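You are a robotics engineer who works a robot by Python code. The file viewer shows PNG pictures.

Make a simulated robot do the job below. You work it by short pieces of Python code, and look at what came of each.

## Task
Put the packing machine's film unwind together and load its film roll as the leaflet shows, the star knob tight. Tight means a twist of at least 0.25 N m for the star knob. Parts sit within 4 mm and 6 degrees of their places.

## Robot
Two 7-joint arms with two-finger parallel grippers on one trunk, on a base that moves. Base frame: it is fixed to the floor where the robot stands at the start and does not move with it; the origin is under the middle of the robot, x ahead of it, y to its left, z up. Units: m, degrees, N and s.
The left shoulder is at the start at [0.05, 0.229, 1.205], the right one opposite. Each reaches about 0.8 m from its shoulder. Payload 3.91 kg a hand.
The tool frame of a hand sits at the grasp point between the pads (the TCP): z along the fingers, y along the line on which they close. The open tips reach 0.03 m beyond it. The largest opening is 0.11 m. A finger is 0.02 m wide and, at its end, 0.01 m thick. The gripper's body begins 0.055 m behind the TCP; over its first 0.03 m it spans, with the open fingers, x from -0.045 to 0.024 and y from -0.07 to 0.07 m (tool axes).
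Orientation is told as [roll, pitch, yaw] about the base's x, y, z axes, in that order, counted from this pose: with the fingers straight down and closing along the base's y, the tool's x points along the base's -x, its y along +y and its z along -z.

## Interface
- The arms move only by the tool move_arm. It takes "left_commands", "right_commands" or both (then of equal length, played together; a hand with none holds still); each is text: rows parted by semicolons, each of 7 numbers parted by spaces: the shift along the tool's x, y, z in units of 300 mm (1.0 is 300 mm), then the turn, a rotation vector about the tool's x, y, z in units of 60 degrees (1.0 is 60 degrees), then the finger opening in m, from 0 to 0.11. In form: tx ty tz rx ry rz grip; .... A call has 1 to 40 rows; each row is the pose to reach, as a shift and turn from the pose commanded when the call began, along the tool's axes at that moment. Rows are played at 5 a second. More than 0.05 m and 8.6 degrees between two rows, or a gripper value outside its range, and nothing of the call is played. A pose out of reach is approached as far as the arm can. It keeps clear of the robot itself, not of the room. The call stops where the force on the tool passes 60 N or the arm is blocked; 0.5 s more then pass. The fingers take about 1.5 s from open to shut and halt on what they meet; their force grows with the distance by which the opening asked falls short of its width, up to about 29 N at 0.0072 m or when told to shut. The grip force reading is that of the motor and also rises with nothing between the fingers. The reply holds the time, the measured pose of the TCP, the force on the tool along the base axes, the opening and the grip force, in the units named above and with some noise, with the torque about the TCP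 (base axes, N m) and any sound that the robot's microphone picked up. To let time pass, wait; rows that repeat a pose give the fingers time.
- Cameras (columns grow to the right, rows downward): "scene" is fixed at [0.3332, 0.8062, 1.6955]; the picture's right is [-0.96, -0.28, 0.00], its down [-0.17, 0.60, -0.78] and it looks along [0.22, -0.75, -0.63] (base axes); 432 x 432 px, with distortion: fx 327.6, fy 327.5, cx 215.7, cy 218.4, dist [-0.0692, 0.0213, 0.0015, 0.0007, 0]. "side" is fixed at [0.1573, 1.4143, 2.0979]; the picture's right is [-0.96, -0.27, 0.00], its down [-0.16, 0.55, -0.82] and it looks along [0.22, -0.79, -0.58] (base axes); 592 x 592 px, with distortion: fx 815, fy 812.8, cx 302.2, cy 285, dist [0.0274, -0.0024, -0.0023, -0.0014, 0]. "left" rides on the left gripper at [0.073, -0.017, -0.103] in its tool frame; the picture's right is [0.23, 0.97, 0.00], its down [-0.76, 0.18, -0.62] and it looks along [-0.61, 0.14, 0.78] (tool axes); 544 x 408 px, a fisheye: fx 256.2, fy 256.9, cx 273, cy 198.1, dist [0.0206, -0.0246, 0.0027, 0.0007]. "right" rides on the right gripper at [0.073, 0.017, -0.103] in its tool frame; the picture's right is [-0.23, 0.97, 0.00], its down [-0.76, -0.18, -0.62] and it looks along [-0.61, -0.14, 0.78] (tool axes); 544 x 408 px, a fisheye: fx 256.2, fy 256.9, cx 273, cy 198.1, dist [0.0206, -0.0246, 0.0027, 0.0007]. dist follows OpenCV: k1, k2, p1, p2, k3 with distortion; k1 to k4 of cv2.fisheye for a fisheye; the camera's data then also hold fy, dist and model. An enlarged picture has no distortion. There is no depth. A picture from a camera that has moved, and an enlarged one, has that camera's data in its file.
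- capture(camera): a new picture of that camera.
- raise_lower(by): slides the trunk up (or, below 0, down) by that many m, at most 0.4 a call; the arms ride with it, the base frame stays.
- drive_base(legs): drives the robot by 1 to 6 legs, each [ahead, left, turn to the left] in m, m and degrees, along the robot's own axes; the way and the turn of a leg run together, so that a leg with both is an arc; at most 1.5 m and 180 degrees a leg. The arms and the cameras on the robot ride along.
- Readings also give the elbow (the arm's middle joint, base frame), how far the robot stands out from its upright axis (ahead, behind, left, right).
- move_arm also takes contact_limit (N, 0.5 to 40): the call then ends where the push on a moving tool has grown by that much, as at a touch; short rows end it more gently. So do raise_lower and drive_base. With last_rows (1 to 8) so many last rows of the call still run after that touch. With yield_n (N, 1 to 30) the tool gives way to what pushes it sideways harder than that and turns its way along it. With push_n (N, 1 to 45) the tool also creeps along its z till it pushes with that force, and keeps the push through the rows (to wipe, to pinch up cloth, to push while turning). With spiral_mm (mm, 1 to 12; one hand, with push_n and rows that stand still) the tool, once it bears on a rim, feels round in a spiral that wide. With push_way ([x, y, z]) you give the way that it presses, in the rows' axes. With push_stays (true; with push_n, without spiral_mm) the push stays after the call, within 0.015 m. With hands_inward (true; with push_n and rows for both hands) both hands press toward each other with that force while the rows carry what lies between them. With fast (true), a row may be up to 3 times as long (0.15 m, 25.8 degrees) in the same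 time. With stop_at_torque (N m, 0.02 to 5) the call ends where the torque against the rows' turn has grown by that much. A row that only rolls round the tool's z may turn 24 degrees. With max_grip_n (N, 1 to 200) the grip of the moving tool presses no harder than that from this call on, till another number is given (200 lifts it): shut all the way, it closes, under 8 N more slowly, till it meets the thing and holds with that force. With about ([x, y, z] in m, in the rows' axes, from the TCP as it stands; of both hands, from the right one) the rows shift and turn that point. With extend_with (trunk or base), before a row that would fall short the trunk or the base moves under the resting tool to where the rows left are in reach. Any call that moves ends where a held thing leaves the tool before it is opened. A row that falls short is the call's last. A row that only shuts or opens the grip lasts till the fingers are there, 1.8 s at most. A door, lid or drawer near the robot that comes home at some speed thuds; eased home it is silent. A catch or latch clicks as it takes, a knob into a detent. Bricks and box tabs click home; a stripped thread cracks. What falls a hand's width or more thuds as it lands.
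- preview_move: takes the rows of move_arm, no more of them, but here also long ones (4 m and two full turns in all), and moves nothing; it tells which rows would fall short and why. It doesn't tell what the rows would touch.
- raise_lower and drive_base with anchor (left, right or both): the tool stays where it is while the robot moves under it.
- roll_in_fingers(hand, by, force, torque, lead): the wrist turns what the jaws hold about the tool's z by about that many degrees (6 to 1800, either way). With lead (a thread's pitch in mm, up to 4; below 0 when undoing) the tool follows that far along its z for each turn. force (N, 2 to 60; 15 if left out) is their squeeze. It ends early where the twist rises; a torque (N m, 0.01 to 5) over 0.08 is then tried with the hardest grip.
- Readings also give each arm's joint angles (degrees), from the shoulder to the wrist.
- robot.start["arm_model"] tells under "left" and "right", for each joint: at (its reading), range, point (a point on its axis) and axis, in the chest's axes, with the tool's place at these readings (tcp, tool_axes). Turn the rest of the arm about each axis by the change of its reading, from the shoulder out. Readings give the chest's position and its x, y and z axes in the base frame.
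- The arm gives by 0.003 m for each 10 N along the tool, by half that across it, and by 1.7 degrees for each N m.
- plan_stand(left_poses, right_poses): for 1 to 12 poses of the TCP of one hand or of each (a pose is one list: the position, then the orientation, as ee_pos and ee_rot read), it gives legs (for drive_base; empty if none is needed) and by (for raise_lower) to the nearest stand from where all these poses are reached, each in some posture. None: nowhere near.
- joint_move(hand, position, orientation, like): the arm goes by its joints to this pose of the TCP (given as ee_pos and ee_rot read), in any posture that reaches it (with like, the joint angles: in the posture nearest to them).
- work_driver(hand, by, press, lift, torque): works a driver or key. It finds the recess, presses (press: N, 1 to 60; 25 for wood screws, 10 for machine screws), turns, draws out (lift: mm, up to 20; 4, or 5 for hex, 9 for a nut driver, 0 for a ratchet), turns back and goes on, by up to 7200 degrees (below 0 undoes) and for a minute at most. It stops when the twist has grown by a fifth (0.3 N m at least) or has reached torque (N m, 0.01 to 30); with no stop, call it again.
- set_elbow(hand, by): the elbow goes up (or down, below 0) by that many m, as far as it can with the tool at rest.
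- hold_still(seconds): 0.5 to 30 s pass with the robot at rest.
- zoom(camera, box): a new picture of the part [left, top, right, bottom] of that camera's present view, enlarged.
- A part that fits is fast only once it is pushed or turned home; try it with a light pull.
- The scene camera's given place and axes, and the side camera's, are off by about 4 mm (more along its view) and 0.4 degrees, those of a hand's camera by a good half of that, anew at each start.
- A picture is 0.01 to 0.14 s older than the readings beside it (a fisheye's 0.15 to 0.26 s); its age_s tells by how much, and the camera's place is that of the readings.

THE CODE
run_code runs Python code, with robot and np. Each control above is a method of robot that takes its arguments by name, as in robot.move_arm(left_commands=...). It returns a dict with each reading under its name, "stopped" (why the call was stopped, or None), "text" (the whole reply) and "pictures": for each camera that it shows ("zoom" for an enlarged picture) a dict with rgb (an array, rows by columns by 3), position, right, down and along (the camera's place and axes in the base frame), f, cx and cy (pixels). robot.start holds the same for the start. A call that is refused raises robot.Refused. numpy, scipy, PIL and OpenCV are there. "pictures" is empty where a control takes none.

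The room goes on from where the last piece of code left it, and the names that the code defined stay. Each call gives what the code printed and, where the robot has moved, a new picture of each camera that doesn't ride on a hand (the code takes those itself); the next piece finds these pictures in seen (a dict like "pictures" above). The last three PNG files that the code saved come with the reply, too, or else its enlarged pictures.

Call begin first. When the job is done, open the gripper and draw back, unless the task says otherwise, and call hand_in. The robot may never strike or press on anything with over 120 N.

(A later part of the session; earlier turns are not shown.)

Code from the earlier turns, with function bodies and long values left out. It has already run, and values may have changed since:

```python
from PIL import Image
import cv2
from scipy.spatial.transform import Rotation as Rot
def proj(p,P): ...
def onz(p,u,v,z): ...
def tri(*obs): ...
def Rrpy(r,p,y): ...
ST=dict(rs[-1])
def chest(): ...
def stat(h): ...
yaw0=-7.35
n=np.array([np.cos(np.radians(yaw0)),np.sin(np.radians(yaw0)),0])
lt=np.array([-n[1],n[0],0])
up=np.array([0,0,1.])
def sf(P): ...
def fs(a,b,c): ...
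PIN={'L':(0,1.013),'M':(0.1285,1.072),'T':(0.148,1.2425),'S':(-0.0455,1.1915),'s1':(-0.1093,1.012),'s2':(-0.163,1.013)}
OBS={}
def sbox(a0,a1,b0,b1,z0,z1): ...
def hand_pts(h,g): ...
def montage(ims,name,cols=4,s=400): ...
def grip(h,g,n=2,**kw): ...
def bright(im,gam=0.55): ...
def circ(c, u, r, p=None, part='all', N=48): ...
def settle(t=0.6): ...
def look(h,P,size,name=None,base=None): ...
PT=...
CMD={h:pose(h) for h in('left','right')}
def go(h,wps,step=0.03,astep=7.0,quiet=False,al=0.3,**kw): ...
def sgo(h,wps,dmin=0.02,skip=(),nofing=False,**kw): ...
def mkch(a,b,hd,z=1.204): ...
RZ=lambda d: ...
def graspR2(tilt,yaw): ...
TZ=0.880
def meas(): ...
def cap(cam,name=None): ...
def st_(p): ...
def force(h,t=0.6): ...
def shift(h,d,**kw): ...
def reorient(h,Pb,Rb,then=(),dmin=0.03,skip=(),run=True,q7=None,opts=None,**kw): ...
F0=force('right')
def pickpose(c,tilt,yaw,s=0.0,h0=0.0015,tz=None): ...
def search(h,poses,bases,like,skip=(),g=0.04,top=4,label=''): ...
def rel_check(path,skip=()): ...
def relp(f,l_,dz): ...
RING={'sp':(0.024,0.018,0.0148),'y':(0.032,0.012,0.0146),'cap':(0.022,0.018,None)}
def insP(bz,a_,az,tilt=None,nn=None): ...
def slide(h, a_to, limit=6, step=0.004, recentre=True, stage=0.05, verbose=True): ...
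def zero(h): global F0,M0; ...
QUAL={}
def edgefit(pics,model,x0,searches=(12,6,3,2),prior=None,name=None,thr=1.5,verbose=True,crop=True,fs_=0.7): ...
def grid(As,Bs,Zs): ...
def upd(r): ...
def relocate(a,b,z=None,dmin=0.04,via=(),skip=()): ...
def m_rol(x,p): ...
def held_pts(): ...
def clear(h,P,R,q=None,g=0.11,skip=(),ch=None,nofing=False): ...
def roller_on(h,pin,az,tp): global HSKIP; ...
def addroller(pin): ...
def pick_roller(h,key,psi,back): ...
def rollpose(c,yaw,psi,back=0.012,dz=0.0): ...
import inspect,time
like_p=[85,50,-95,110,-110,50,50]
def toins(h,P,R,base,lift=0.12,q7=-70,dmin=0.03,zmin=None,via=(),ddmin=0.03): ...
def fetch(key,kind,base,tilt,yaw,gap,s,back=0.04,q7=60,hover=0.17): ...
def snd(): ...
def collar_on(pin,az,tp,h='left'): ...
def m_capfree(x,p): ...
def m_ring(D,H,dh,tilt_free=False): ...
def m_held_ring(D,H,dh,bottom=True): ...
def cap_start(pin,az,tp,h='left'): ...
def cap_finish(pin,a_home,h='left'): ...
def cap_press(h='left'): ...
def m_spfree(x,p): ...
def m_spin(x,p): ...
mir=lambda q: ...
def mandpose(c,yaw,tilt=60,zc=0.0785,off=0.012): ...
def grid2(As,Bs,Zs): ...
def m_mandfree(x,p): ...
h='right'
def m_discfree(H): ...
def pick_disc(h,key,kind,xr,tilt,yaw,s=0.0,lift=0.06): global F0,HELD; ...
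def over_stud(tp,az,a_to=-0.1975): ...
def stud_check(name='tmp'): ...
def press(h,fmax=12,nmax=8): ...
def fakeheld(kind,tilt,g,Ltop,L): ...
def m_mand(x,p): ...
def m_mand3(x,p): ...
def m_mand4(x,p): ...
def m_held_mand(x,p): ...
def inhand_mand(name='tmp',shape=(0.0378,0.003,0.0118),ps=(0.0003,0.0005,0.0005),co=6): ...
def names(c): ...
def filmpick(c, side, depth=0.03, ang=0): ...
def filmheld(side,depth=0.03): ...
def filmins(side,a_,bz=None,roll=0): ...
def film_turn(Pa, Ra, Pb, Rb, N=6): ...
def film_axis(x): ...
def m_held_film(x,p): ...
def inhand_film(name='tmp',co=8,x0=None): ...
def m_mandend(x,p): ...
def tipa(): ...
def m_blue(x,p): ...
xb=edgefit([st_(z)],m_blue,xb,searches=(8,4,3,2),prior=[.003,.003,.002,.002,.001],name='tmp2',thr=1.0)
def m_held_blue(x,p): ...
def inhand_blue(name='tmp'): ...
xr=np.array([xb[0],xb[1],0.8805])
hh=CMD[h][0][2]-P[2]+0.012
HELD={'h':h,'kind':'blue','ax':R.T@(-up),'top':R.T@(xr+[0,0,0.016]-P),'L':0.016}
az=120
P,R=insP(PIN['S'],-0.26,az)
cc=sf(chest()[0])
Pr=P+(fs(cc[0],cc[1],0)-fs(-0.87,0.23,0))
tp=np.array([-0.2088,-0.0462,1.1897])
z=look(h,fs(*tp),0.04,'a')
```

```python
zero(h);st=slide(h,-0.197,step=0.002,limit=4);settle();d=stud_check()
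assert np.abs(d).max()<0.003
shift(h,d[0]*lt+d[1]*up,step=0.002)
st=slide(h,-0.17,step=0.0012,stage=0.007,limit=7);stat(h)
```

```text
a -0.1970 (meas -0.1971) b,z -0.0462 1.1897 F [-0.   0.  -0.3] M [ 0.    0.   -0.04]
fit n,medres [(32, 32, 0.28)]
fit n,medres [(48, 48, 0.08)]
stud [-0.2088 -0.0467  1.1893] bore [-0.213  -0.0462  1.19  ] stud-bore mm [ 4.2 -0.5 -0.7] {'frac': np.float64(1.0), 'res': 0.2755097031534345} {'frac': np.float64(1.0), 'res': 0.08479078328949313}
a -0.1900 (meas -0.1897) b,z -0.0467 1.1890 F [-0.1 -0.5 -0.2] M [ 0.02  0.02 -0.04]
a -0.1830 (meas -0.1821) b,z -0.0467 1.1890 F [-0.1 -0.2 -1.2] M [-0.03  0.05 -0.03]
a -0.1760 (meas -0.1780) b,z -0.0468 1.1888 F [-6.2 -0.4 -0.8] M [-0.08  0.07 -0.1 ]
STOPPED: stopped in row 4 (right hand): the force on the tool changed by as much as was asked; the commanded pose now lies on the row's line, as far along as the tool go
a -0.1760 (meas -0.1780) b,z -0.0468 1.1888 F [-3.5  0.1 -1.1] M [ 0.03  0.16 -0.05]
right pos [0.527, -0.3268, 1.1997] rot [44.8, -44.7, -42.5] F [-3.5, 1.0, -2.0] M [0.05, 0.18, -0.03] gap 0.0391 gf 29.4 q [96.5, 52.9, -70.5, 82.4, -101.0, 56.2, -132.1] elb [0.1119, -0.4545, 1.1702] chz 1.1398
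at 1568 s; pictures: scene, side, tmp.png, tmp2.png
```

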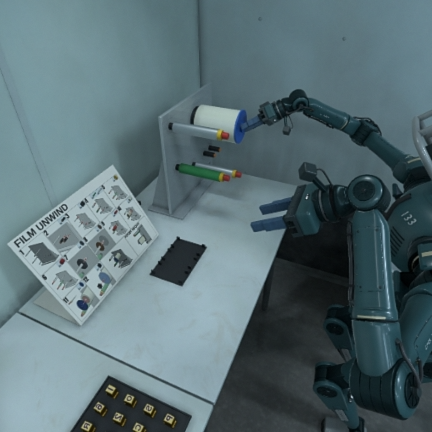

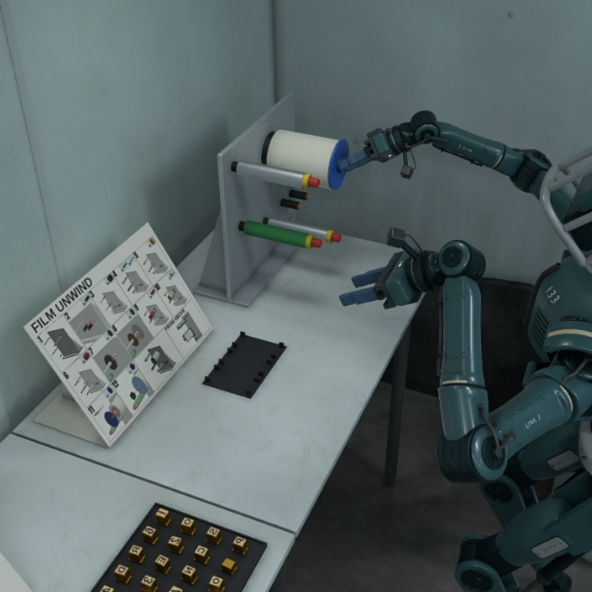

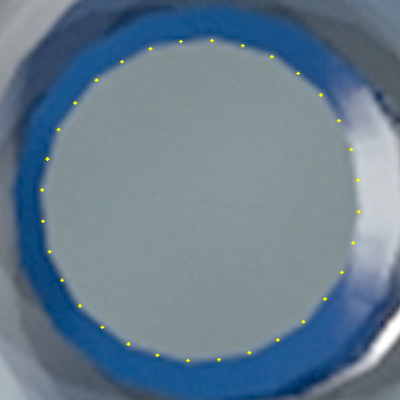

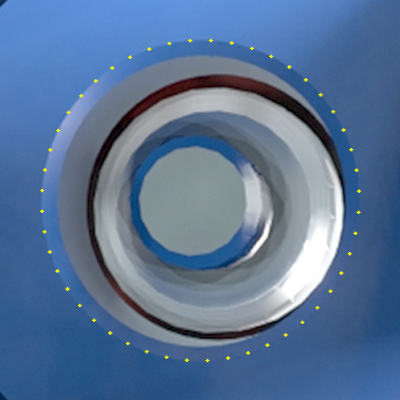

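```python
shift(h,-0.0012*n);grip(h,0.045,2);grip(h,0.06,2);HELD={}
OBS['blueS']=('cyl',fs(-0.184,*PIN['S']),fs(-0.178,*PIN['S']),0.062);OBS['hubS']=('cyl',fs(-0.194,*PIN['S']),fs(-0.184,*PIN['S']),0.02)
shift(h,-0.02*n,step=0.005);shift(h,-0.08*n,step=0.02)
zz=robot.zoom(camera='side',box=[250,100,370,220])['pictures']['zoom'];Image.fromarray(bright(zz['rgb'],0.8)).save('a.png')
zz=robot.zoom(camera='side',box=[170,220,270,320])['pictures']['zoom'];Image.fromarray(bright(zz['rgb'],0.6)).save('b.png')
print(OBS['leaf'],OBS['leafback'],OBS['guss1'],OBS['guss2'],OBS['sbase'],OBS['plate'],OBS['table'])
```

```text
('box', array([0.8869, 0.2024, 1.014 ]), array([0.152, 0.211, 0.003]), array([[ 0.4949,  0.1279, -0.8595],
       [-0.0638,  0.9918,  0.1109],
       [ 0.8666,  0.    ,  0.499 ]])) ('box', array([0.9524, 0.1945, 0.955 ]), array([0.065, 0.185, 0.065]), array([[ 0.9918,  0.1279,  0.    ],
       [-0.1279,  0.9918,  0.    ],
       [ 0.    ,  0.    ,  1.    ]])) ('box', array([ 0.8349, -0.1478,  0.945 ]), array([0.0333, 0.01  , 0.055 ]), array([[ 0.9918,  0.1279,  0.    ],
       [-0.1279,  0.9918,  0.    ],
       [ 0.    ,  0.    ,  1.    ]])) ('box', array([ 0.815 , -0.1452,  1.085 ]), array([0.0132, 0.01  , 0.085 ]), array([[ 0.9918,  0.1279,  0.    ],
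       [-0.1279,  0.9918,  0.    ],
       [ 0.    ,  0.    ,  1.    ]])) ('box', array([ 0.7768, -0.3067,  0.8875]), array([0.078 , 0.198 , 0.0075]), array([[ 0.9918,  0.1279,  0.    ],
       [-0.1279,  0.9918,  0.    ],
       [ 0.    ,  0.    ,  1.    ]])) ('box', array([ 0.7569, -0.3046,  1.085 ]), array([0.006 , 0.1975, 0.205 ]), array([[ 0.9918,  0.1279,  0.    ],
       [-0.1279,  0.9918,  0.    ],
       [ 0.    ,  0.    ,  1.    ]])) ('box', array([0.7467, 0.5971, 0.86  ]), array([0.316 , 1.1075, 0.02  ]), array([[ 0.9918,  0.1279,  0.    ],
       [-0.1279,  0.9918,  0.    ],
       [ 0.    ,  0.    ,  1.    ]]))
at 1573 s; pictures: scene, side, a.png, b.png
```

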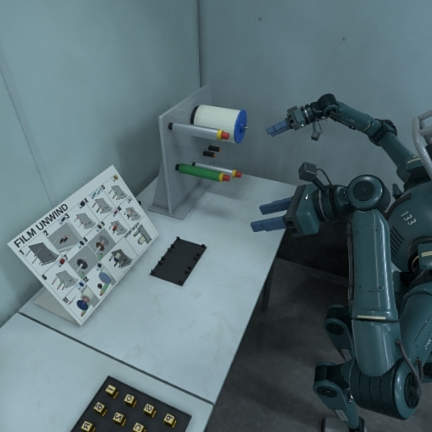

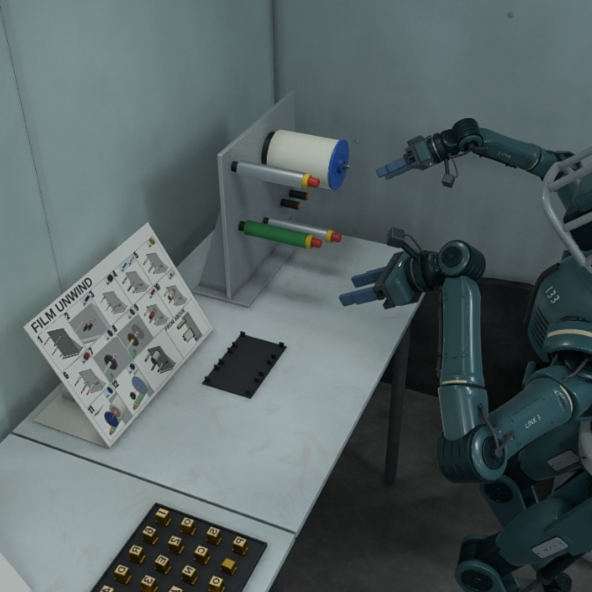

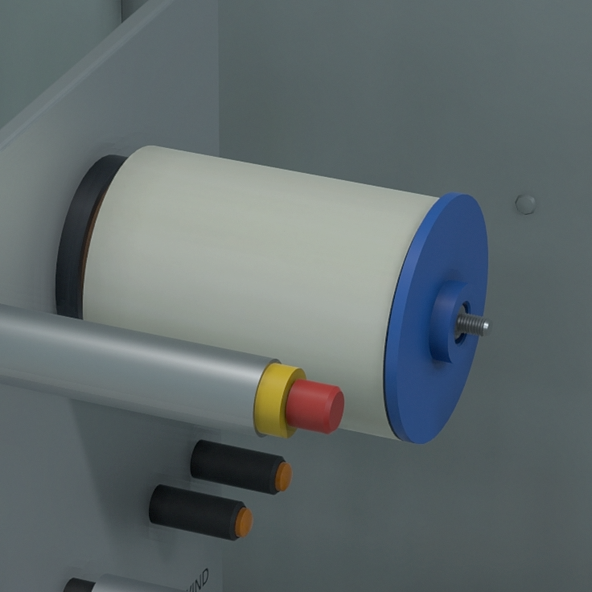

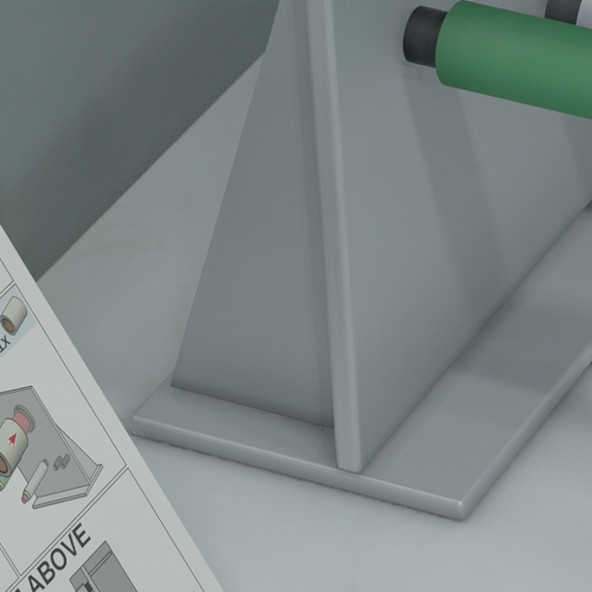

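```python
print([ (k,v) for k,v in ST.items() if 'stand' in k or 'chest' in k])
sgo('right',(relp(0.36,-0.33,0.12),CMD['right'][1],0.05),dmin=0.02)
KN=fs(0.145,0.208,0.92)
for yaw in [-15,-30]:
  for tilt in [55,70]:
    Rv=graspR2(tilt,yaw0+yaw);Pv=KN-0.2*Rv[:,2]+[0,0,0.1]
    search('left',[(Pv,Rv)],grid([-0.72,-0.66],[0.13,0.2],[1.15,1.25]),like_p,g=0.06,top=2,label='view y%d t%d'%(yaw,tilt))
```

```text
[('stands out', [0.581, 0.295, 0.582, 0.576]), ('chest position', [-0.0844, 0.0384, 1.1385]), ('chest axes', [[0.9931, -0.1172, -0.0001], [0.1172, 0.9931, -0.0001], [0.0001, 0.0, 1.0]])]
chk [(0.096, 'pinS', 'finger', 0), (0.11, 'hubS', 'finger', 0), (0.12, 'blueS', 'finger', 0)] ikerr 0.0000 margin 16 j4 q [ 108.   94.  -55.  128.  -77.   76. -122.] n 11
right pos [0.23, -0.333, 1.262] rot [44.9, -45.2, -42.8] F [-0.1, 0.0, -0.4] M [0.01, -0.01, 0.03] gap 0.0504 gf 0.1 q [105.7, 93.2, -51.4, 127.5, -77.6, 76.2, -121.5] elb [-0.1037, -0.502, 1.1514] chz 1.1385
view y-15 t55 (-0.72, 0.2, 1.15) ((0.008, 'plate', 'finger'), 'm 33 j3 q6 50', array([ 103.,   17.,  -95.,   66., -114.,   50.,   46.]), array([ 103.,   17.,  -95.,   66., -114.,   50.,   46.]))
view y-15 t55 (-0.72, 0.2, 1.25) ((0.008, 'plate', 'finger'), 'm 33 j3 q6 46', array([  92.,   19.,  -95.,   69., -128.,   46.,   54.]), array([  92.,   19.,  -95.,   69., -128.,   46.,   54.]))
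view y-15 t70 (-0.72, 0.2, 1.15) ((0.025, 'plate', 'finger'), 'm 13 j5 q6 46', array([  94.,   26.,  -95.,   85., -151.,   46.,   74.]), array([  94.,   26.,  -95.,   85., -151.,   46.,   74.]))
view y-15 t70 (-0.66, 0.13, 1.15) ((0.025, 'plate', 'finger'), 'm 11 j5 q6 48', array([  94.,   43.,  -95.,  105., -153.,   48.,   75.]), array([  94.,   43.,  -95.,  105., -153.,   48.,   75.]))
view y-30 t55 (-0.72, 0.2, 1.15) ((0.045, 'plate', 'finger'), 'm 33 j3 q6 41', array([102.,  23., -95.,  59., -88.,  41.,  10.]), array([102.,  23., -95.,  59., -88.,  41.,  10.]))
view y-30 t55 (-0.72, 0.2, 1.25) ((0.045, 'plate', 'finger'), 'm 33 j3 q6 33', array([ 92.,  24., -95.,  63., -99.,  33.,  15.]), array([ 92.,  24., -95.,  63., -99.,  33.,  15.]))
view y-30 t70 (-0.66, 0.13, 1.15) ((0.058, 'plate', 'finger'), 'm 33 j3 q6 23', array([  94.,   51.,  -95.,   96., -125.,   23.,   40.]), array([  94.,   51.,  -95.,   96., -125.,   23.,   40.]))
view y-30 t70 (-0.72, 0.2, 1.15) ((0.058, 'plate', 'finger'), 'm 33 j3 q6 22', array([  93.,   34.,  -95.,   78., -123.,   22.,   40.]), array([  93.,   34.,  -95.,   78., -123.,   22.,   40.]))
at 1574 s; pictures: scene, side
```

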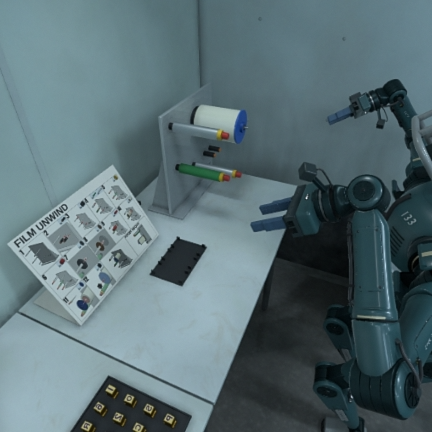

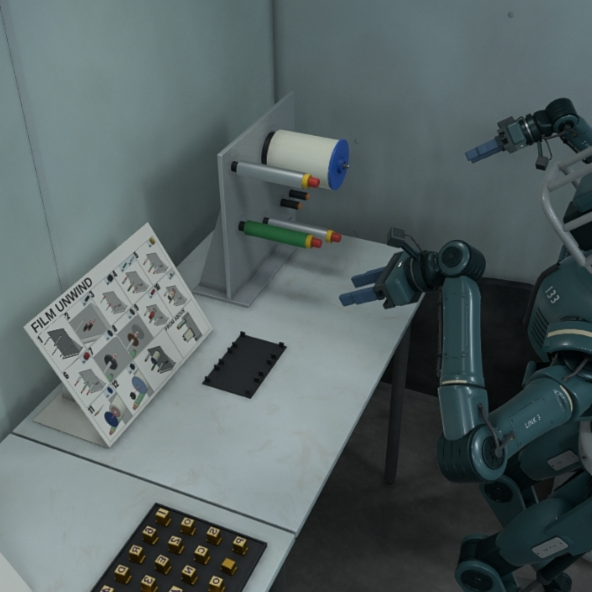

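```python
t0=time.time()
for yaw in [-15,-25,-35]:
  for tilt in [40,52,64]:
    P,R=pickpose(KN,tilt,yaw0+yaw,0.0,0.012)
    search('left',[(P+[0,0,0.08]-0.06*RZ(yaw)@n,R),(P+[0,0,0.05],R),(P,R)],grid([-0.68,-0.64],[0.12,0.19],[1.05,1.13]),[90,20,-95,50,-100,40,30],skip=('table',),g=0.07,top=1,label='y%d t%d'%(yaw,tilt))
print(time.time()-t0)
```

```text
y-15 t52 (-0.64, 0.12, 1.05) ((-0.015, 'guss1', 'body'), 'm 33 j3 q6 38', array([ 100.,   25.,  -95.,   69., -112.,   49.,   40.]), array([  90.,   12.,  -94.,   43., -108.,   38.,   27.]))
y-15 t64 (-0.64, 0.12, 1.05) ((-0.015, 'guss1', 'body'), 'm 29 j5 q6 29', array([  96.,   30.,  -95.,   79., -134.,   41.,   58.]), array([  87.,   18.,  -96.,   56., -135.,   29.,   53.]))
y-25 t52 (-0.64, 0.12, 1.05) ((-0.008, 'guss1', 'body'), 'm 33 j3 q6 36', array([100.,  27., -95.,  65., -97.,  43.,  19.]), array([ 89.,  12., -92.,  39., -92.,  36.,   3.]))
y-25 t64 (-0.64, 0.19, 1.05) ((-0.006, 'leaf', 'body'), 'm 33 j2 q6 22', array([  96.,   24.,  -95.,   72., -123.,   34.,   45.]), array([  87.,   10.,  -95.,   46., -116.,   22.,   31.]))
y-35 t52 (-0.64, 0.12, 1.05) ((-0.007, 'leaf', 'body'), 'm 27 j4 q6 40', array([ 99.,  27., -95.,  58., -77.,  42.,  -7.]), array([ 88.,  10., -89.,  30., -72.,  40., -25.]))
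y-35 t64 (-0.64, 0.12, 1.05) ((-0.012, 'leaf', 'wrist'), 'm 33 j3 q6 24', array([ 96.,  34., -95.,  68., -83.,  26.,  -2.]), array([ 83.,  19., -87.,  45., -74.,  24., -23.]))
20.606658220291138
at 1574 s; pictures: none, as the robot has not moved
```

```python
h='left'
relocate(-0.71,0.19,1.17,via=[(-0.8,0.21)])
upd(robot.set_elbow(hand=h,by=0.05));stat(h)
Rv=graspR2(62,yaw0-30);Pv=KN-0.24*Rv[:,2]+[0,0,0.1]
sgo(h,[(Pv-0.1*RZ(-30)@n+[0,0,0.04],Rv,0.05),(Pv,Rv)],dmin=0.03,step=0.02,al=0)
settle();K1=cap(h,'l');Z1=look(h,KN,0.2,'a',base=K1)
```

```text
drive check (0.152, 'blueS', 'finger', 'right')
base [-0.7121  0.19    1.1696] -6.73
left pos [0.5207, 0.2222, 1.3084] rot [-0.6, 59.9, 172.3] F [-0.1, 0.3, 0.9] M [0.01, 0.02, 0.01] gap 0.0499 gf 0.1 q [145.9, 72.7, -98.6, 123.7, -97.6, 80.1, 51.2] elb [0.2382, 0.4791, 1.2598] chz 1.1693
chk [(0.08, 'plate', 'finger', 18), (0.112, 'leaf', 'finger', 18), (0.114, 'guss2', 'finger', 18)] ikerr 0.0000 margin 20 j4 q [ 108.   36. -108.   83. -102.   26.   31.] n 19
left pos [0.7492, 0.0116, 1.1321] rot [0.3, 61.8, 142.7] F [-0.1, 1.0, 0.9] M [-0.02, -0.02, -0.07] gap 0.0499 gf 0.0 q [106.9, 35.9, -106.8, 82.4, -101.4, 26.6, 29.8] elb [0.4155, 0.3317, 1.2409] chz 1.1709
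at 1584 s; pictures: scene, side, l.png, a.png
```

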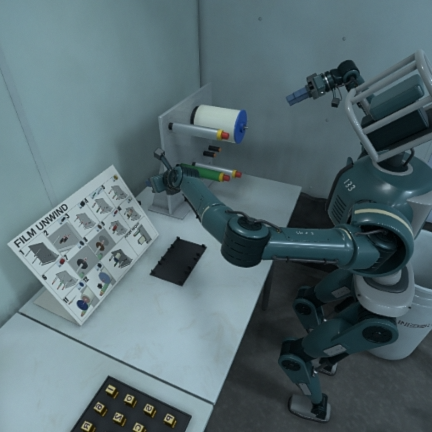

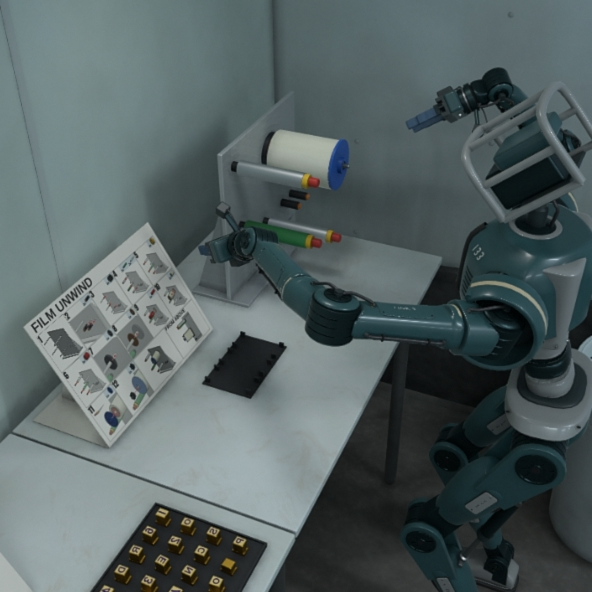

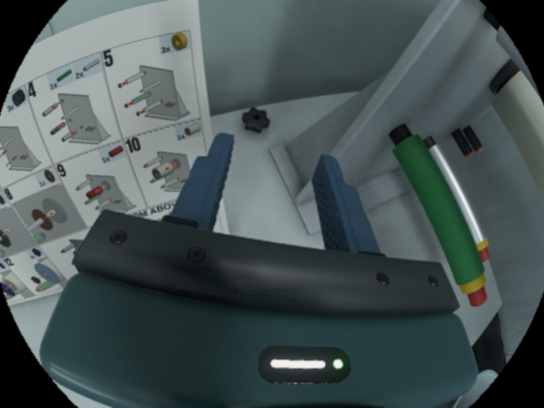

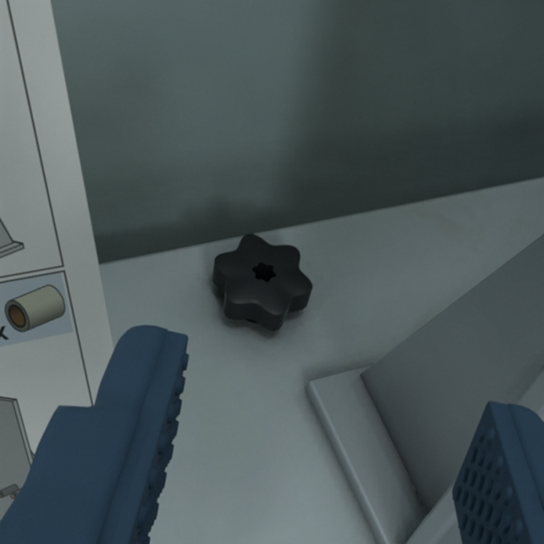

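```python
Zk1=look(h,KN,0.07,base=K1)
Rv2=graspR2(62,yaw0-22);Pv2=KN-0.17*Rv2[:,2]+[0,0,0.05]+0.015*lt
sgo(h,[(Pv2,Rv2)],dmin=0.02,step=0.012,al=0)
settle();K2=cap(h,'l');Z2=look(h,KN,0.2,'a',base=K2);Zk2=look(h,KN,0.07,base=K2)
montage([bright(Zk1['rgb'],0.45),bright(Zk2['rgb'],0.45)],'b',2,544)
```

```text
chk [(0.035, 'leaf', 'finger', 5), (0.04, 'plate', 'finger', 5), (0.048, 'leafback', 'finger', 5)] ikerr 0.0000 margin 21 j3 q [  95.   24. -104.   70. -128.   27.   53.] n 6
left pos [0.788, -0.0277, 1.0502] rot [0.3, 62.1, 150.8] F [-0.6, 0.9, 0.4] M [0.0, 0.01, 0.0] gap 0.0499 gf 0.1 q [95.7, 24.2, -105.7, 70.3, -127.0, 26.6, 54.0] elb [0.443, 0.2726, 1.1922] chz 1.1688
at 1587 s; pictures: scene, side, l.png, a.png, b.png
```

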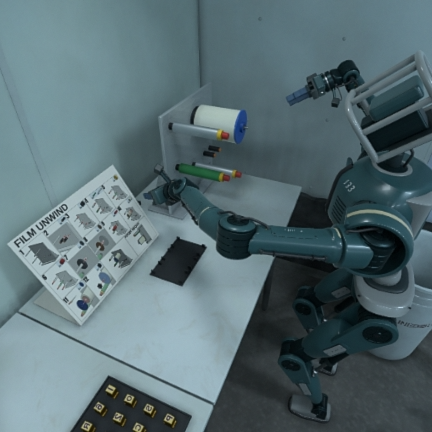

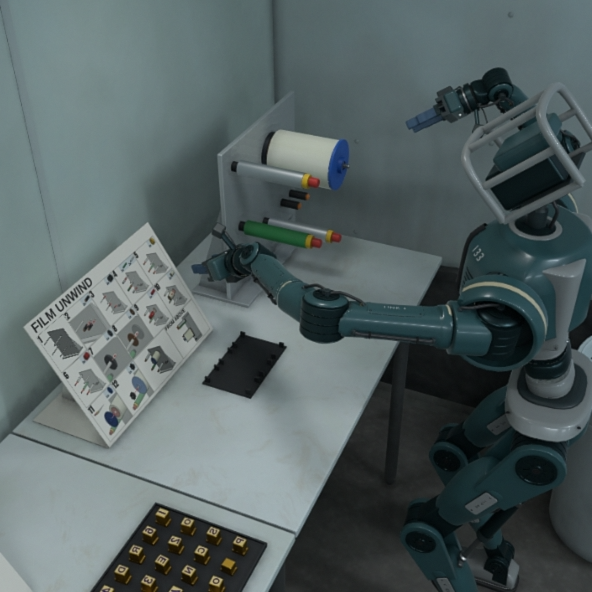

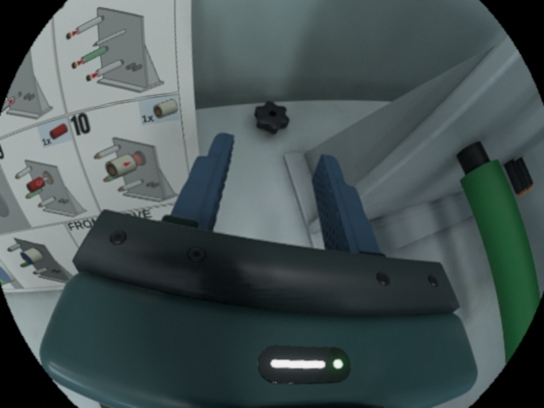

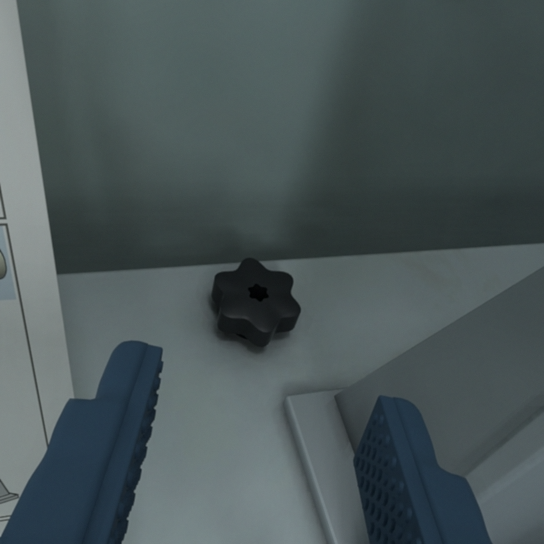

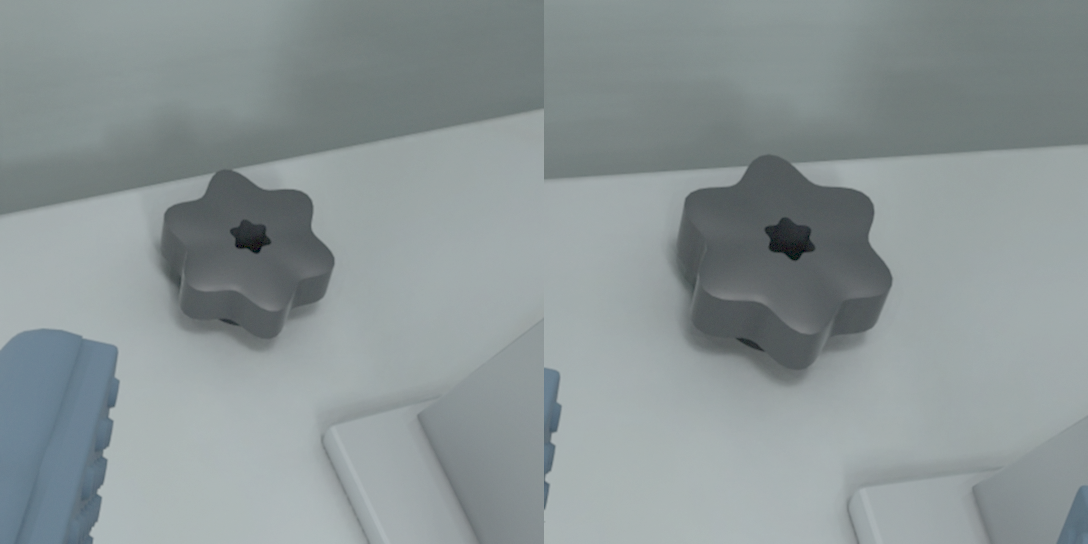

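```python
t_=tri((Zk1,251,236),(Zk2,246,238));print('knob top',sf(t_[0]),t_[1:])
t_b=tri((Zk1,327,431),(Zk2,310,491));print('base corner top',sf(t_b[0]),t_b[1:])
t_g=tri((Zk1,418,415),(Zk2,430,487));print('gusset foot',sf(t_g[0]),t_g[1:])
for z,q in [(Zk1,(5,214)),(Zk1,(540,110)),(Zk2,(5,180)),(Zk2,(540,144))]: print('table back edge',sf(onz(z,*q,TZ)))
def star(c,u,e1,r0,r1,ph,N=96,part=None,p=None):
    e2=np.cross(u,e1);t=np.linspace(0,2*np.pi,N,endpoint=False);r=r0+r1*np.cos(6*(t-ph));dr=-6*r1*np.sin(6*(t-ph))
    er=np.outer(np.cos(t),e1)+np.outer(np.sin(t),e2);et=np.outer(-np.sin(t),e1)+np.outer(np.cos(t),e2)
    X=c+r[:,None]*er;T=dr[:,None]*er+r[:,None]*et;T/=np.linalg.norm(T,axis=1)[:,None]
    return X,T
def m_knob(x,p): return [star(np.array(x[:3]),up,n,x[3],x[4],x[5]/100*10)]
best=[]
for ph in range(0,60,10):
    x=edgefit([Zk1,Zk2],m_knob,[*t_[0],0.0215,0.003,np.radians(ph)*10],searches=(5,4,3,2),prior=[.003,.003,.004,.003,.002,3],verbose=False,thr=1.0);best.append((QUAL['res']/max(QUAL['frac'],0.01),ph,x))
best.sort(key=lambda b:b[0]);xk=edgefit([Zk1,Zk2],m_knob,best[0][2],searches=(4,3,2),prior=[.003,.003,.004,.003,.002,3],name='tmp',thr=1.0);print(sf(xk[:3]),xk[3:5],np.degrees(xk[5]/10),QUAL)
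```

```text
knob top [0.201  0.1853 0.8681] ([0.001, 0.001],)
base corner top [0.1234 0.1931 0.8745] ([0.0012, 0.0012],)
gusset foot [0.2836 0.0042 0.5738] ([0.0, 0.0],)
table back edge [0.2179 0.2587 0.88  ]
table back edge [0.2182 0.0734 0.88  ]
table back edge [0.2131 0.2464 0.88  ]
table back edge [0.2134 0.1024 0.88  ]
fit n,medres [(74, 96, 0.55), (41, 96, 0.64)]
[0.2227 0.1721 0.84  ] [0.025  0.0034] 56.29707830774093 {'frac': np.float64(0.4270833333333333), 'res': 0.6359592710776972}
at 1587 s; pictures: tmp.png
```

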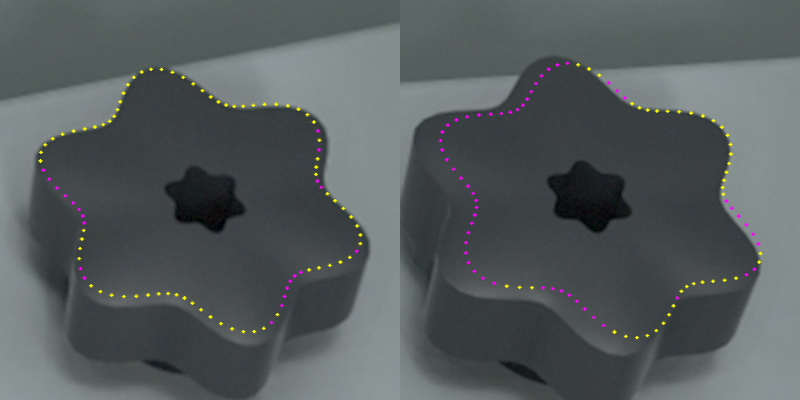

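```python
for z,q in [(Zk1,(251,236)),(Zk2,(246,238))]: print(sf(onz(z,*q,0.906)),sf(z['position']))
KN=onz(Zk2,246,238,0.906)
Rv3=graspR2(48,yaw0-25);Pv3=fs(0.03,0.29,1.17)
sgo(h,[(Pv3,Rv3)],dmin=0.02,step=0.012,al=0)
settle();K3=cap(h,'l');Z3=look(h,KN,0.2,'a',base=K3);Zk3=look(h,KN,0.07,base=K3);Image.fromarray(bright(Zk3['rgb'],0.45)).save('b.png');print(sf(K3['position']))
```

```text
[0.1735 0.2017 0.906 ] [-0.0769  0.358   1.245 ]
[0.1696 0.2033 0.906 ] [-0.0383  0.3175  1.1621]
chk [(0.04, 'leaf', 'finger', 0), (0.041, 'plate', 'finger', 0), (0.051, 'leafback', 'finger', 0)] ikerr 0.0000 margin 22 j3 q [104.  13. -93.  41. -84.  52.   4.] n 7
left pos [0.8132, -0.0204, 1.1706] rot [0.5, 48.0, 148.0] F [0.7, 0.6, -0.4] M [-0.01, 0.0, 0.0] gap 0.0499 gf 0.0 q [106.0, 12.5, -98.6, 41.1, -78.4, 50.4, 3.7] elb [0.4413, 0.2113, 1.2488] chz 1.1684
[0.0141 0.3184 1.2923]
at 1590 s; pictures: scene, side, l.png, a.png, b.png
```

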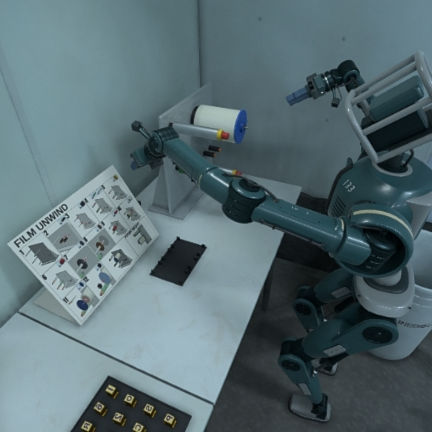

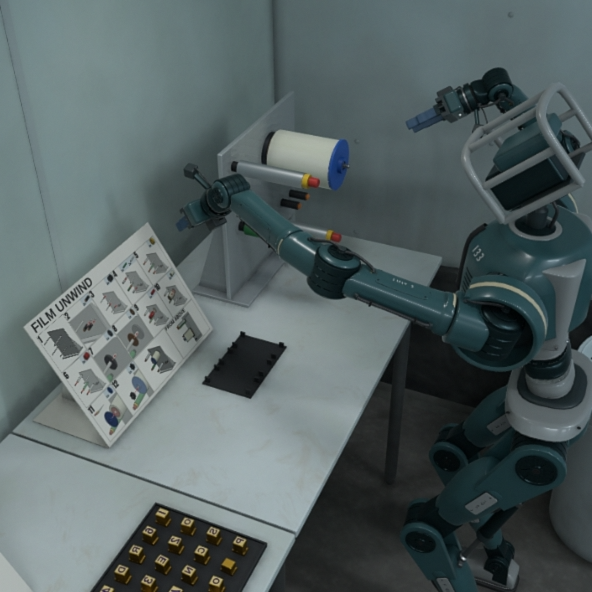

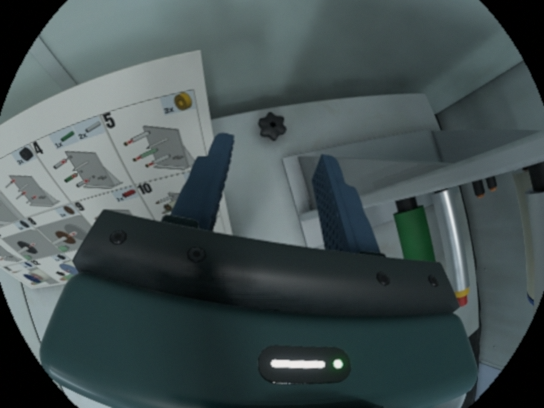

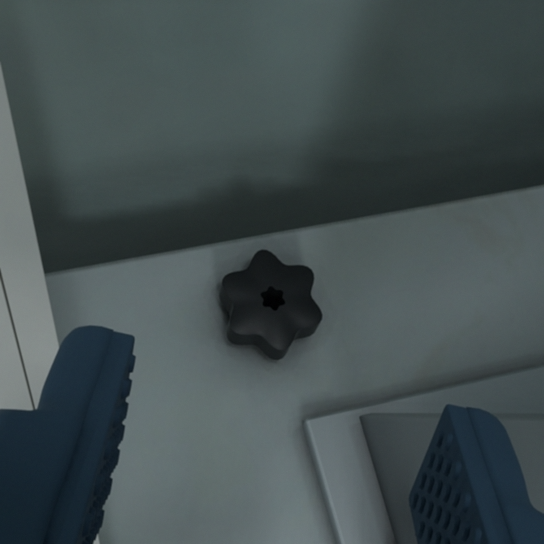

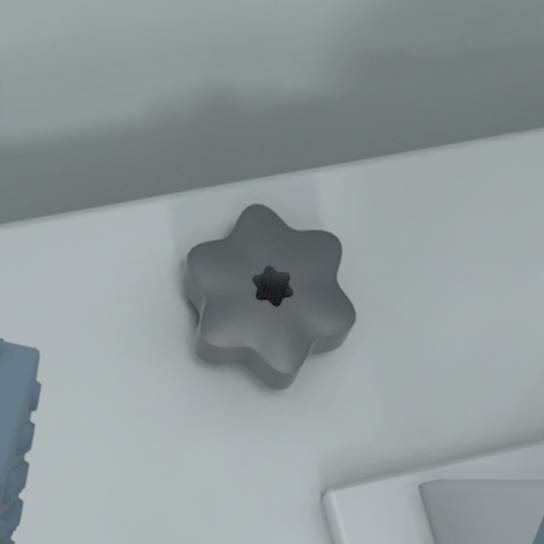

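```python
t_=tri((Zk1,251,236),(Zk2,246,238),(Zk3,272,286));print('knob top',sf(t_[0]),t_[1:])
t_b=tri((Zk1,327,431),(Zk2,310,491),(Zk3,326,493));print('base corner top',sf(t_b[0]),t_b[1:])
t_g=tri((Zk1,418,415),(Zk2,430,487),(Zk3,419,485));print('gusset foot',sf(t_g[0]),t_g[1:])
for z,q in [(Zk3,(5,224)),(Zk3,(540,128))]: print('table back edge',sf(onz(z,*q,TZ)))
for zt in [0.906]:
  for z,q in [(Zk1,(251,236)),(Zk2,(246,238)),(Zk3,(272,286))]:
    c0=onz(z,*q,zt)
    m=lambda x,p:[star(np.array([x[0],x[1],zt]),up,n,x[2],x[3],x[4]/10)]
    x=edgefit([z],m,[*c0[:2],0.0215,0.003,np.radians(56)*10],searches=(5,4,3,2),prior=[.003,.003,.003,.002,3],verbose=False,thr=1.0,name='tmp');print(sf(np.array([*x[:2],zt])),x[2:4],np.degrees(x[4]/10).round(1),QUAL)
# overlay of the obstacle model's leaflet edge and gusset
def boxedges(o):
    _,c,hs,Rb=o;V=[c+Rb@(hs*np.array([i,j,k])) for i in(-1,1) for j in(-1,1) for k in(-1,1)]
    return [(V[i],V[j]) for i in range(8) for j in range(i+1,8) if bin(i^j).count('1')==1]
ims=[]
for K in [K2,K3]:
    im=cv2.resize(bright(K['rgb'],0.7),None,fx=2,fy=2,interpolation=cv2.INTER_CUBIC)
    for k,col in [('leaf',(255,0,0)),('guss1',(0,255,0)),('guss2',(0,255,0)),('plate',(0,0,255)),('sbase',(255,255,0))]:
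        for A,B in boxedges(OBS[k]):
            uv=proj(K,A+(B-A)*np.linspace(0,1,40)[:,None])*2+0.5
            for q in uv:
                if abs(q).max()<3000: cv2.circle(im,(int(q[0]),int(q[1])),1,col,-1)
    ims.append(im[:560,200:950])
Image.fromarray(np.hstack(ims)).save('ov.png')
```

```text
knob top [0.1692 0.2039 0.9089] ([0.0018, 0.0016, 0.0002],)
base corner top [0.1136 0.2009 0.8923] ([0.0012, 0.0012, 0.0001],)
gusset foot [0.1089 0.1751 0.8961] ([0.0015, 0.0015, 0.0001],)
table back edge [0.214  0.2663 0.88  ]
table back edge [0.2135 0.0985 0.88  ]
[0.1728 0.2025 0.906 ] [0.022 0.003] 55.6 {'frac': np.float64(0.9791666666666666), 'res': 0.22138112305466223}
[0.1686 0.204  0.906 ] [0.0216 0.003 ] 55.5 {'frac': np.float64(0.9895833333333334), 'res': 0.10795735802084053}
[0.1697 0.2033 0.906 ] [0.0216 0.003 ] 55.3 {'frac': np.float64(0.96875), 'res': 0.10054881534582602}
at 1590 s; pictures: tmp.png, ov.png
```

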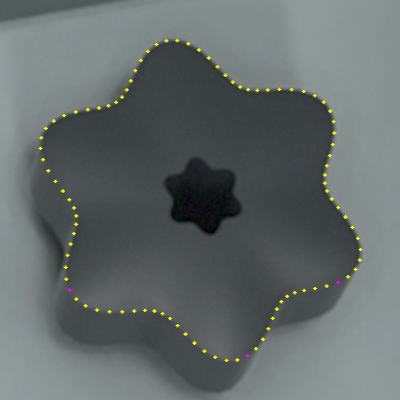

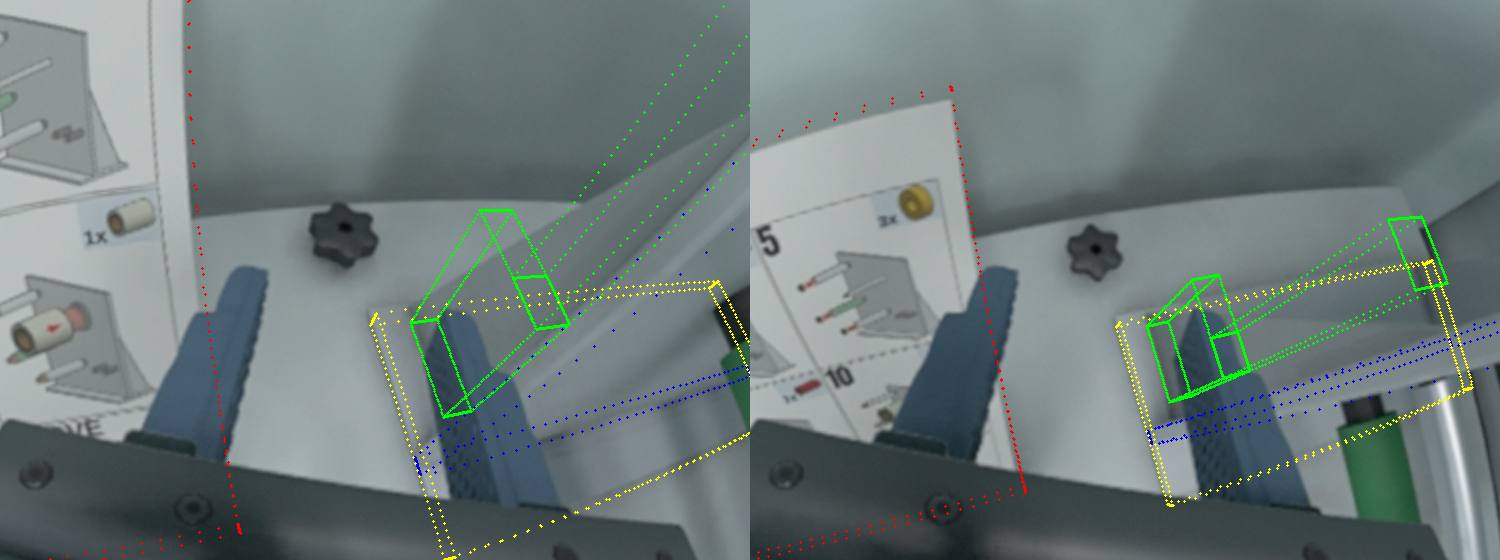

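```python
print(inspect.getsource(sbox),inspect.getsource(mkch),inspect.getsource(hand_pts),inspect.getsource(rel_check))
print(robot.start.get('stands out'))
KN=fs(0.1692,0.2037,0.907)
```

```text
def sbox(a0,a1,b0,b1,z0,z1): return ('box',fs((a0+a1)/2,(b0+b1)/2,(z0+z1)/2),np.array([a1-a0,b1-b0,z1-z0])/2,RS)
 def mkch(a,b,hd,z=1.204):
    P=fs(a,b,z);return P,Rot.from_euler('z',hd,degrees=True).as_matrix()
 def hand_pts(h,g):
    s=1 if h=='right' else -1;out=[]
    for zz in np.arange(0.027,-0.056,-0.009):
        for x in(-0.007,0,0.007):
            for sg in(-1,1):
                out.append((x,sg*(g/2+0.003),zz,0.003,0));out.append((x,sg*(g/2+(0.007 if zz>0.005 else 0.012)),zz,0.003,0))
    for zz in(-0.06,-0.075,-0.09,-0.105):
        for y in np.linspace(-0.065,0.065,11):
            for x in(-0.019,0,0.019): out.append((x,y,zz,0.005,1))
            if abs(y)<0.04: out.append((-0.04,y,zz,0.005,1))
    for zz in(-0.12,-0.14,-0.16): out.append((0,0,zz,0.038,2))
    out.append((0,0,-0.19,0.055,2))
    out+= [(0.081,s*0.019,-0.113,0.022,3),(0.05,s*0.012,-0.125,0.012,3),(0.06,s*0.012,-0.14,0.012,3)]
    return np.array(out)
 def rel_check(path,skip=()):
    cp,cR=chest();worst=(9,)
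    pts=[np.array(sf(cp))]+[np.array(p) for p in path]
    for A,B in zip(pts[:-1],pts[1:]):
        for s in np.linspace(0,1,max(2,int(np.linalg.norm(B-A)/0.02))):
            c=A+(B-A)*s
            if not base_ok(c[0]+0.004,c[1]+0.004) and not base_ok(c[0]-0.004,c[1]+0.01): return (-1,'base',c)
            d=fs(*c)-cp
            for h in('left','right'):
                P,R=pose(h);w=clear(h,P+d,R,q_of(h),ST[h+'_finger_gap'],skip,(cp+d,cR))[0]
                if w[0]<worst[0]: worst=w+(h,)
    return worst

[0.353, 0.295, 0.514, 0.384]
at 1590 s; pictures: none, as the robot has not moved
```

```python
for k in ['guss1','guss2']: OBS.pop(k)
for i in range(8):
    z0=0.89+i*0.04;OBS['gus%d'%i]=sbox(0.015,0.111-(z0-0.89)*0.094/0.32,0.16,0.177,z0,z0+0.04)
OBS['bwall']=sbox(0.25,0.4,-0.7,2.0,0.5,2.0)
def knobpose(c,tilt,yaw,zc=0.9):
    # the pad's point (0,0,0.018) on the knob's axis at height zc
    R=graspR2(tilt,yaw);return np.array([c[0],c[1],zc])-R@[-0.003,0,0.02],R
t0=time.time()
for tilt,yaw in [(20,-5),(20,-35),(32,-20),(32,-35),(40,-25)]:
    P,R=knobpose(KN,tilt,yaw0+yaw)
    print(tilt,yaw,clear('left',P,R,None,0.066,skip=('table',))[:3])
    G=[(a,b,z,yaw0+hd) for a,hd in [(-0.66,-25),(-0.68,-45),(-0.69,-65)] for b in [0.15,0.25,0.35] for z in [1.08,1.16]]
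    search('left',[(P+[0,0,0.08],R),(P,R)],G,[100,20,-95,50,-90,60,10],skip=('table',),g=0.066,top=2,label='   ')
print(time.time()-t0)
```

```text
20 -5 [(-0.005, 'gus4', 'wrist'), (-0.004, 'gus2', 'body'), (-0.0, 'gus1', 'body')]
    (-0.68, 0.15, 1.16, -52.35) ((-0.005, 'gus4', 'wrist'), 'm 33 j3 q6 63', array([ 94.,  58., -95.,  40., -95.,  72.,  23.]), array([ 84.,  57., -95.,  38., -92.,  63.,  23.]))
    (-0.69, 0.35, 1.16, -72.35) ((-0.005, 'gus4', 'wrist'), 'm 31 j4 q6 65', array([ 95.,  63., -95.,  35., -99.,  74.,  33.]), array([ 83.,  62., -95.,  33., -94.,  65.,  34.]))
20 -35 [(-0.005, 'gus1', 'body'), (-0.001, 'gus2', 'body'), (0.006, 'gus3', 'body')]
    (-0.69, 0.25, 1.08, -72.35) ((-0.005, 'gus1', 'body'), 'm 29 j3 q6 72', array([112.,  78., -95.,  41., -97.,  84.,  -8.]), array([100.,  82., -99.,  46., -88.,  72.,  -6.]))
    (-0.69, 0.25, 1.16, -72.35) ((-0.005, 'gus1', 'body'), 'm 29 j3 q6 60', array([ 97.,  82., -95.,  46., -89.,  72.,  -6.]), array([ 85.,  80., -99.,  44., -77.,  60.,  -8.]))
32 -20 [(-0.012, 'gus2', 'body'), (-0.007, 'gus1', 'body'), (0.007, 'gus3', 'body')]
    (-0.66, 0.15, 1.08, -32.35) ((-0.012, 'gus2', 'body'), 'm 30 j4 q6 57', array([ 99.,  31., -95.,  32., -89.,  65.,   6.]), array([ 92.,  33., -96.,  36., -90.,  57.,   9.]))
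    (-0.68, 0.15, 1.08, -52.35) ((-0.012, 'gus2', 'body'), 'm 30 j3 q6 57', array([104.,  68., -95.,  56., -97.,  68.,  14.]), array([ 95.,  70., -98.,  59., -96.,  57.,  16.]))
32 -35 [(-0.007, 'leaf', 'wrist'), (-0.005, 'gus1', 'body'), (0.0, 'gus2', 'body')]
    (-0.68, 0.15, 1.08, -52.35) ((-0.007, 'leaf', 'wrist'), 'm 31 j3 q6 57', array([104.,  68., -95.,  51., -87.,  68.,  -8.]), array([ 94.,  70., -97.,  53., -83.,  57.,  -8.]))
    (-0.68, 0.15, 1.16, -52.35) ((-0.007, 'leaf', 'wrist'), 'm 32 j3 q6 46', array([ 93.,  70., -95.,  53., -84.,  57.,  -8.]), array([ 82.,  68., -96.,  51., -78.,  46., -11.]))
40 -25 [(-0.01, 'gus1', 'body'), (-0.008, 'gus2', 'body'), (0.003, 'gus3', 'body')]
    (-0.66, 0.15, 1.08, -32.35) ((-0.01, 'gus1', 'body'), 'm 32 j3 q6 47', array([ 99.,  40., -95.,  47., -91.,  55.,   8.]), array([ 91.,  41., -96.,  49., -92.,  47.,  10.]))
    (-0.66, 0.15, 1.16, -32.35) ((-0.01, 'gus1', 'body'), 'm 33 j3 q6 39', array([ 90.,  41., -95.,  49., -93.,  47.,  10.]), array([ 82.,  39., -95.,  44., -93.,  39.,   9.]))
12.009684562683105
at 1590 s; pictures: none, as the robot has not moved
```

```python
def topgrip(c,psi,ztip=0.894):
    # psi: direction of the camera side, from n towards lt
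    R=Rrpy(0,0,yaw0+psi+180);return np.array([c[0],c[1],ztip+0.03]),R
t0=time.time()
for psi in np.arange(-4.6,355,30):
    P,R=topgrip(KN,psi);c_l=clear('left',P,R,None,0.066,skip=('table',))
    print('%.0f'%psi,c_l[:3])
for psi in [145.4,-94.6,-64.6,-124.6,175.4]:
    P,R=topgrip(KN,psi)
    G=[(a,b,z,yaw0+hd) for a,hd in [(-0.68,-45),(-0.68,-65),(-0.68,-85)] for b in [0.2,0.32] for z in [1.15,1.24]]
    for q7 in [((psi+180)%360-180)+10]:
        search('left',[(P+[0,0,0.1],R),(P,R)],G,[100,50,-95,30,-90,80,q7],skip=('table',),g=0.066,top=2,label='psi %.0f'%psi)
print(time.time()-t0)
```

```text
-5 [(-0.023, 'bwall', 'cam'), (0.025, 'gus1', 'body'), (0.034, 'gus2', 'body')]
25 [(-0.006, 'bwall', 'cam'), (0.033, 'gus1', 'body'), (0.04, 'gus2', 'body')]
55 [(0.012, 'bwall', 'body'), (0.021, 'gus1', 'body'), (0.026, 'gus2', 'body')]
85 [(0.009, 'bwall', 'body'), (0.014, 'gus1', 'body'), (0.015, 'gus2', 'body')]
115 [(0.009, 'bwall', 'body'), (0.013, 'gus1', 'body'), (0.016, 'gus0', 'finger')]
145 [(0.017, 'gus1', 'body'), (0.021, 'bwall', 'body'), (0.024, 'gus0', 'finger')]
175 [(-0.004, 'gus3', 'cam'), (0.008, 'gus4', 'cam'), (0.009, 'gus2', 'cam')]
205 [(0.008, 'gus3', 'cam'), (0.011, 'gus2', 'cam'), (0.021, 'gus4', 'cam')]
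235 [(0.012, 'bwall', 'body'), (0.031, 'sbase', 'finger'), (0.04, 'gus1', 'body')]
265 [(0.009, 'bwall', 'body'), (0.014, 'gus1', 'body'), (0.015, 'gus2', 'body')]
295 [(0.007, 'bwall', 'cam'), (0.013, 'gus1', 'body'), (0.016, 'gus0', 'finger')]
325 [(-0.019, 'bwall', 'cam'), (0.017, 'gus1', 'body'), (0.024, 'gus0', 'finger')]
4.614502906799316
at 1590 s; pictures: none, as the robot has not moved
```

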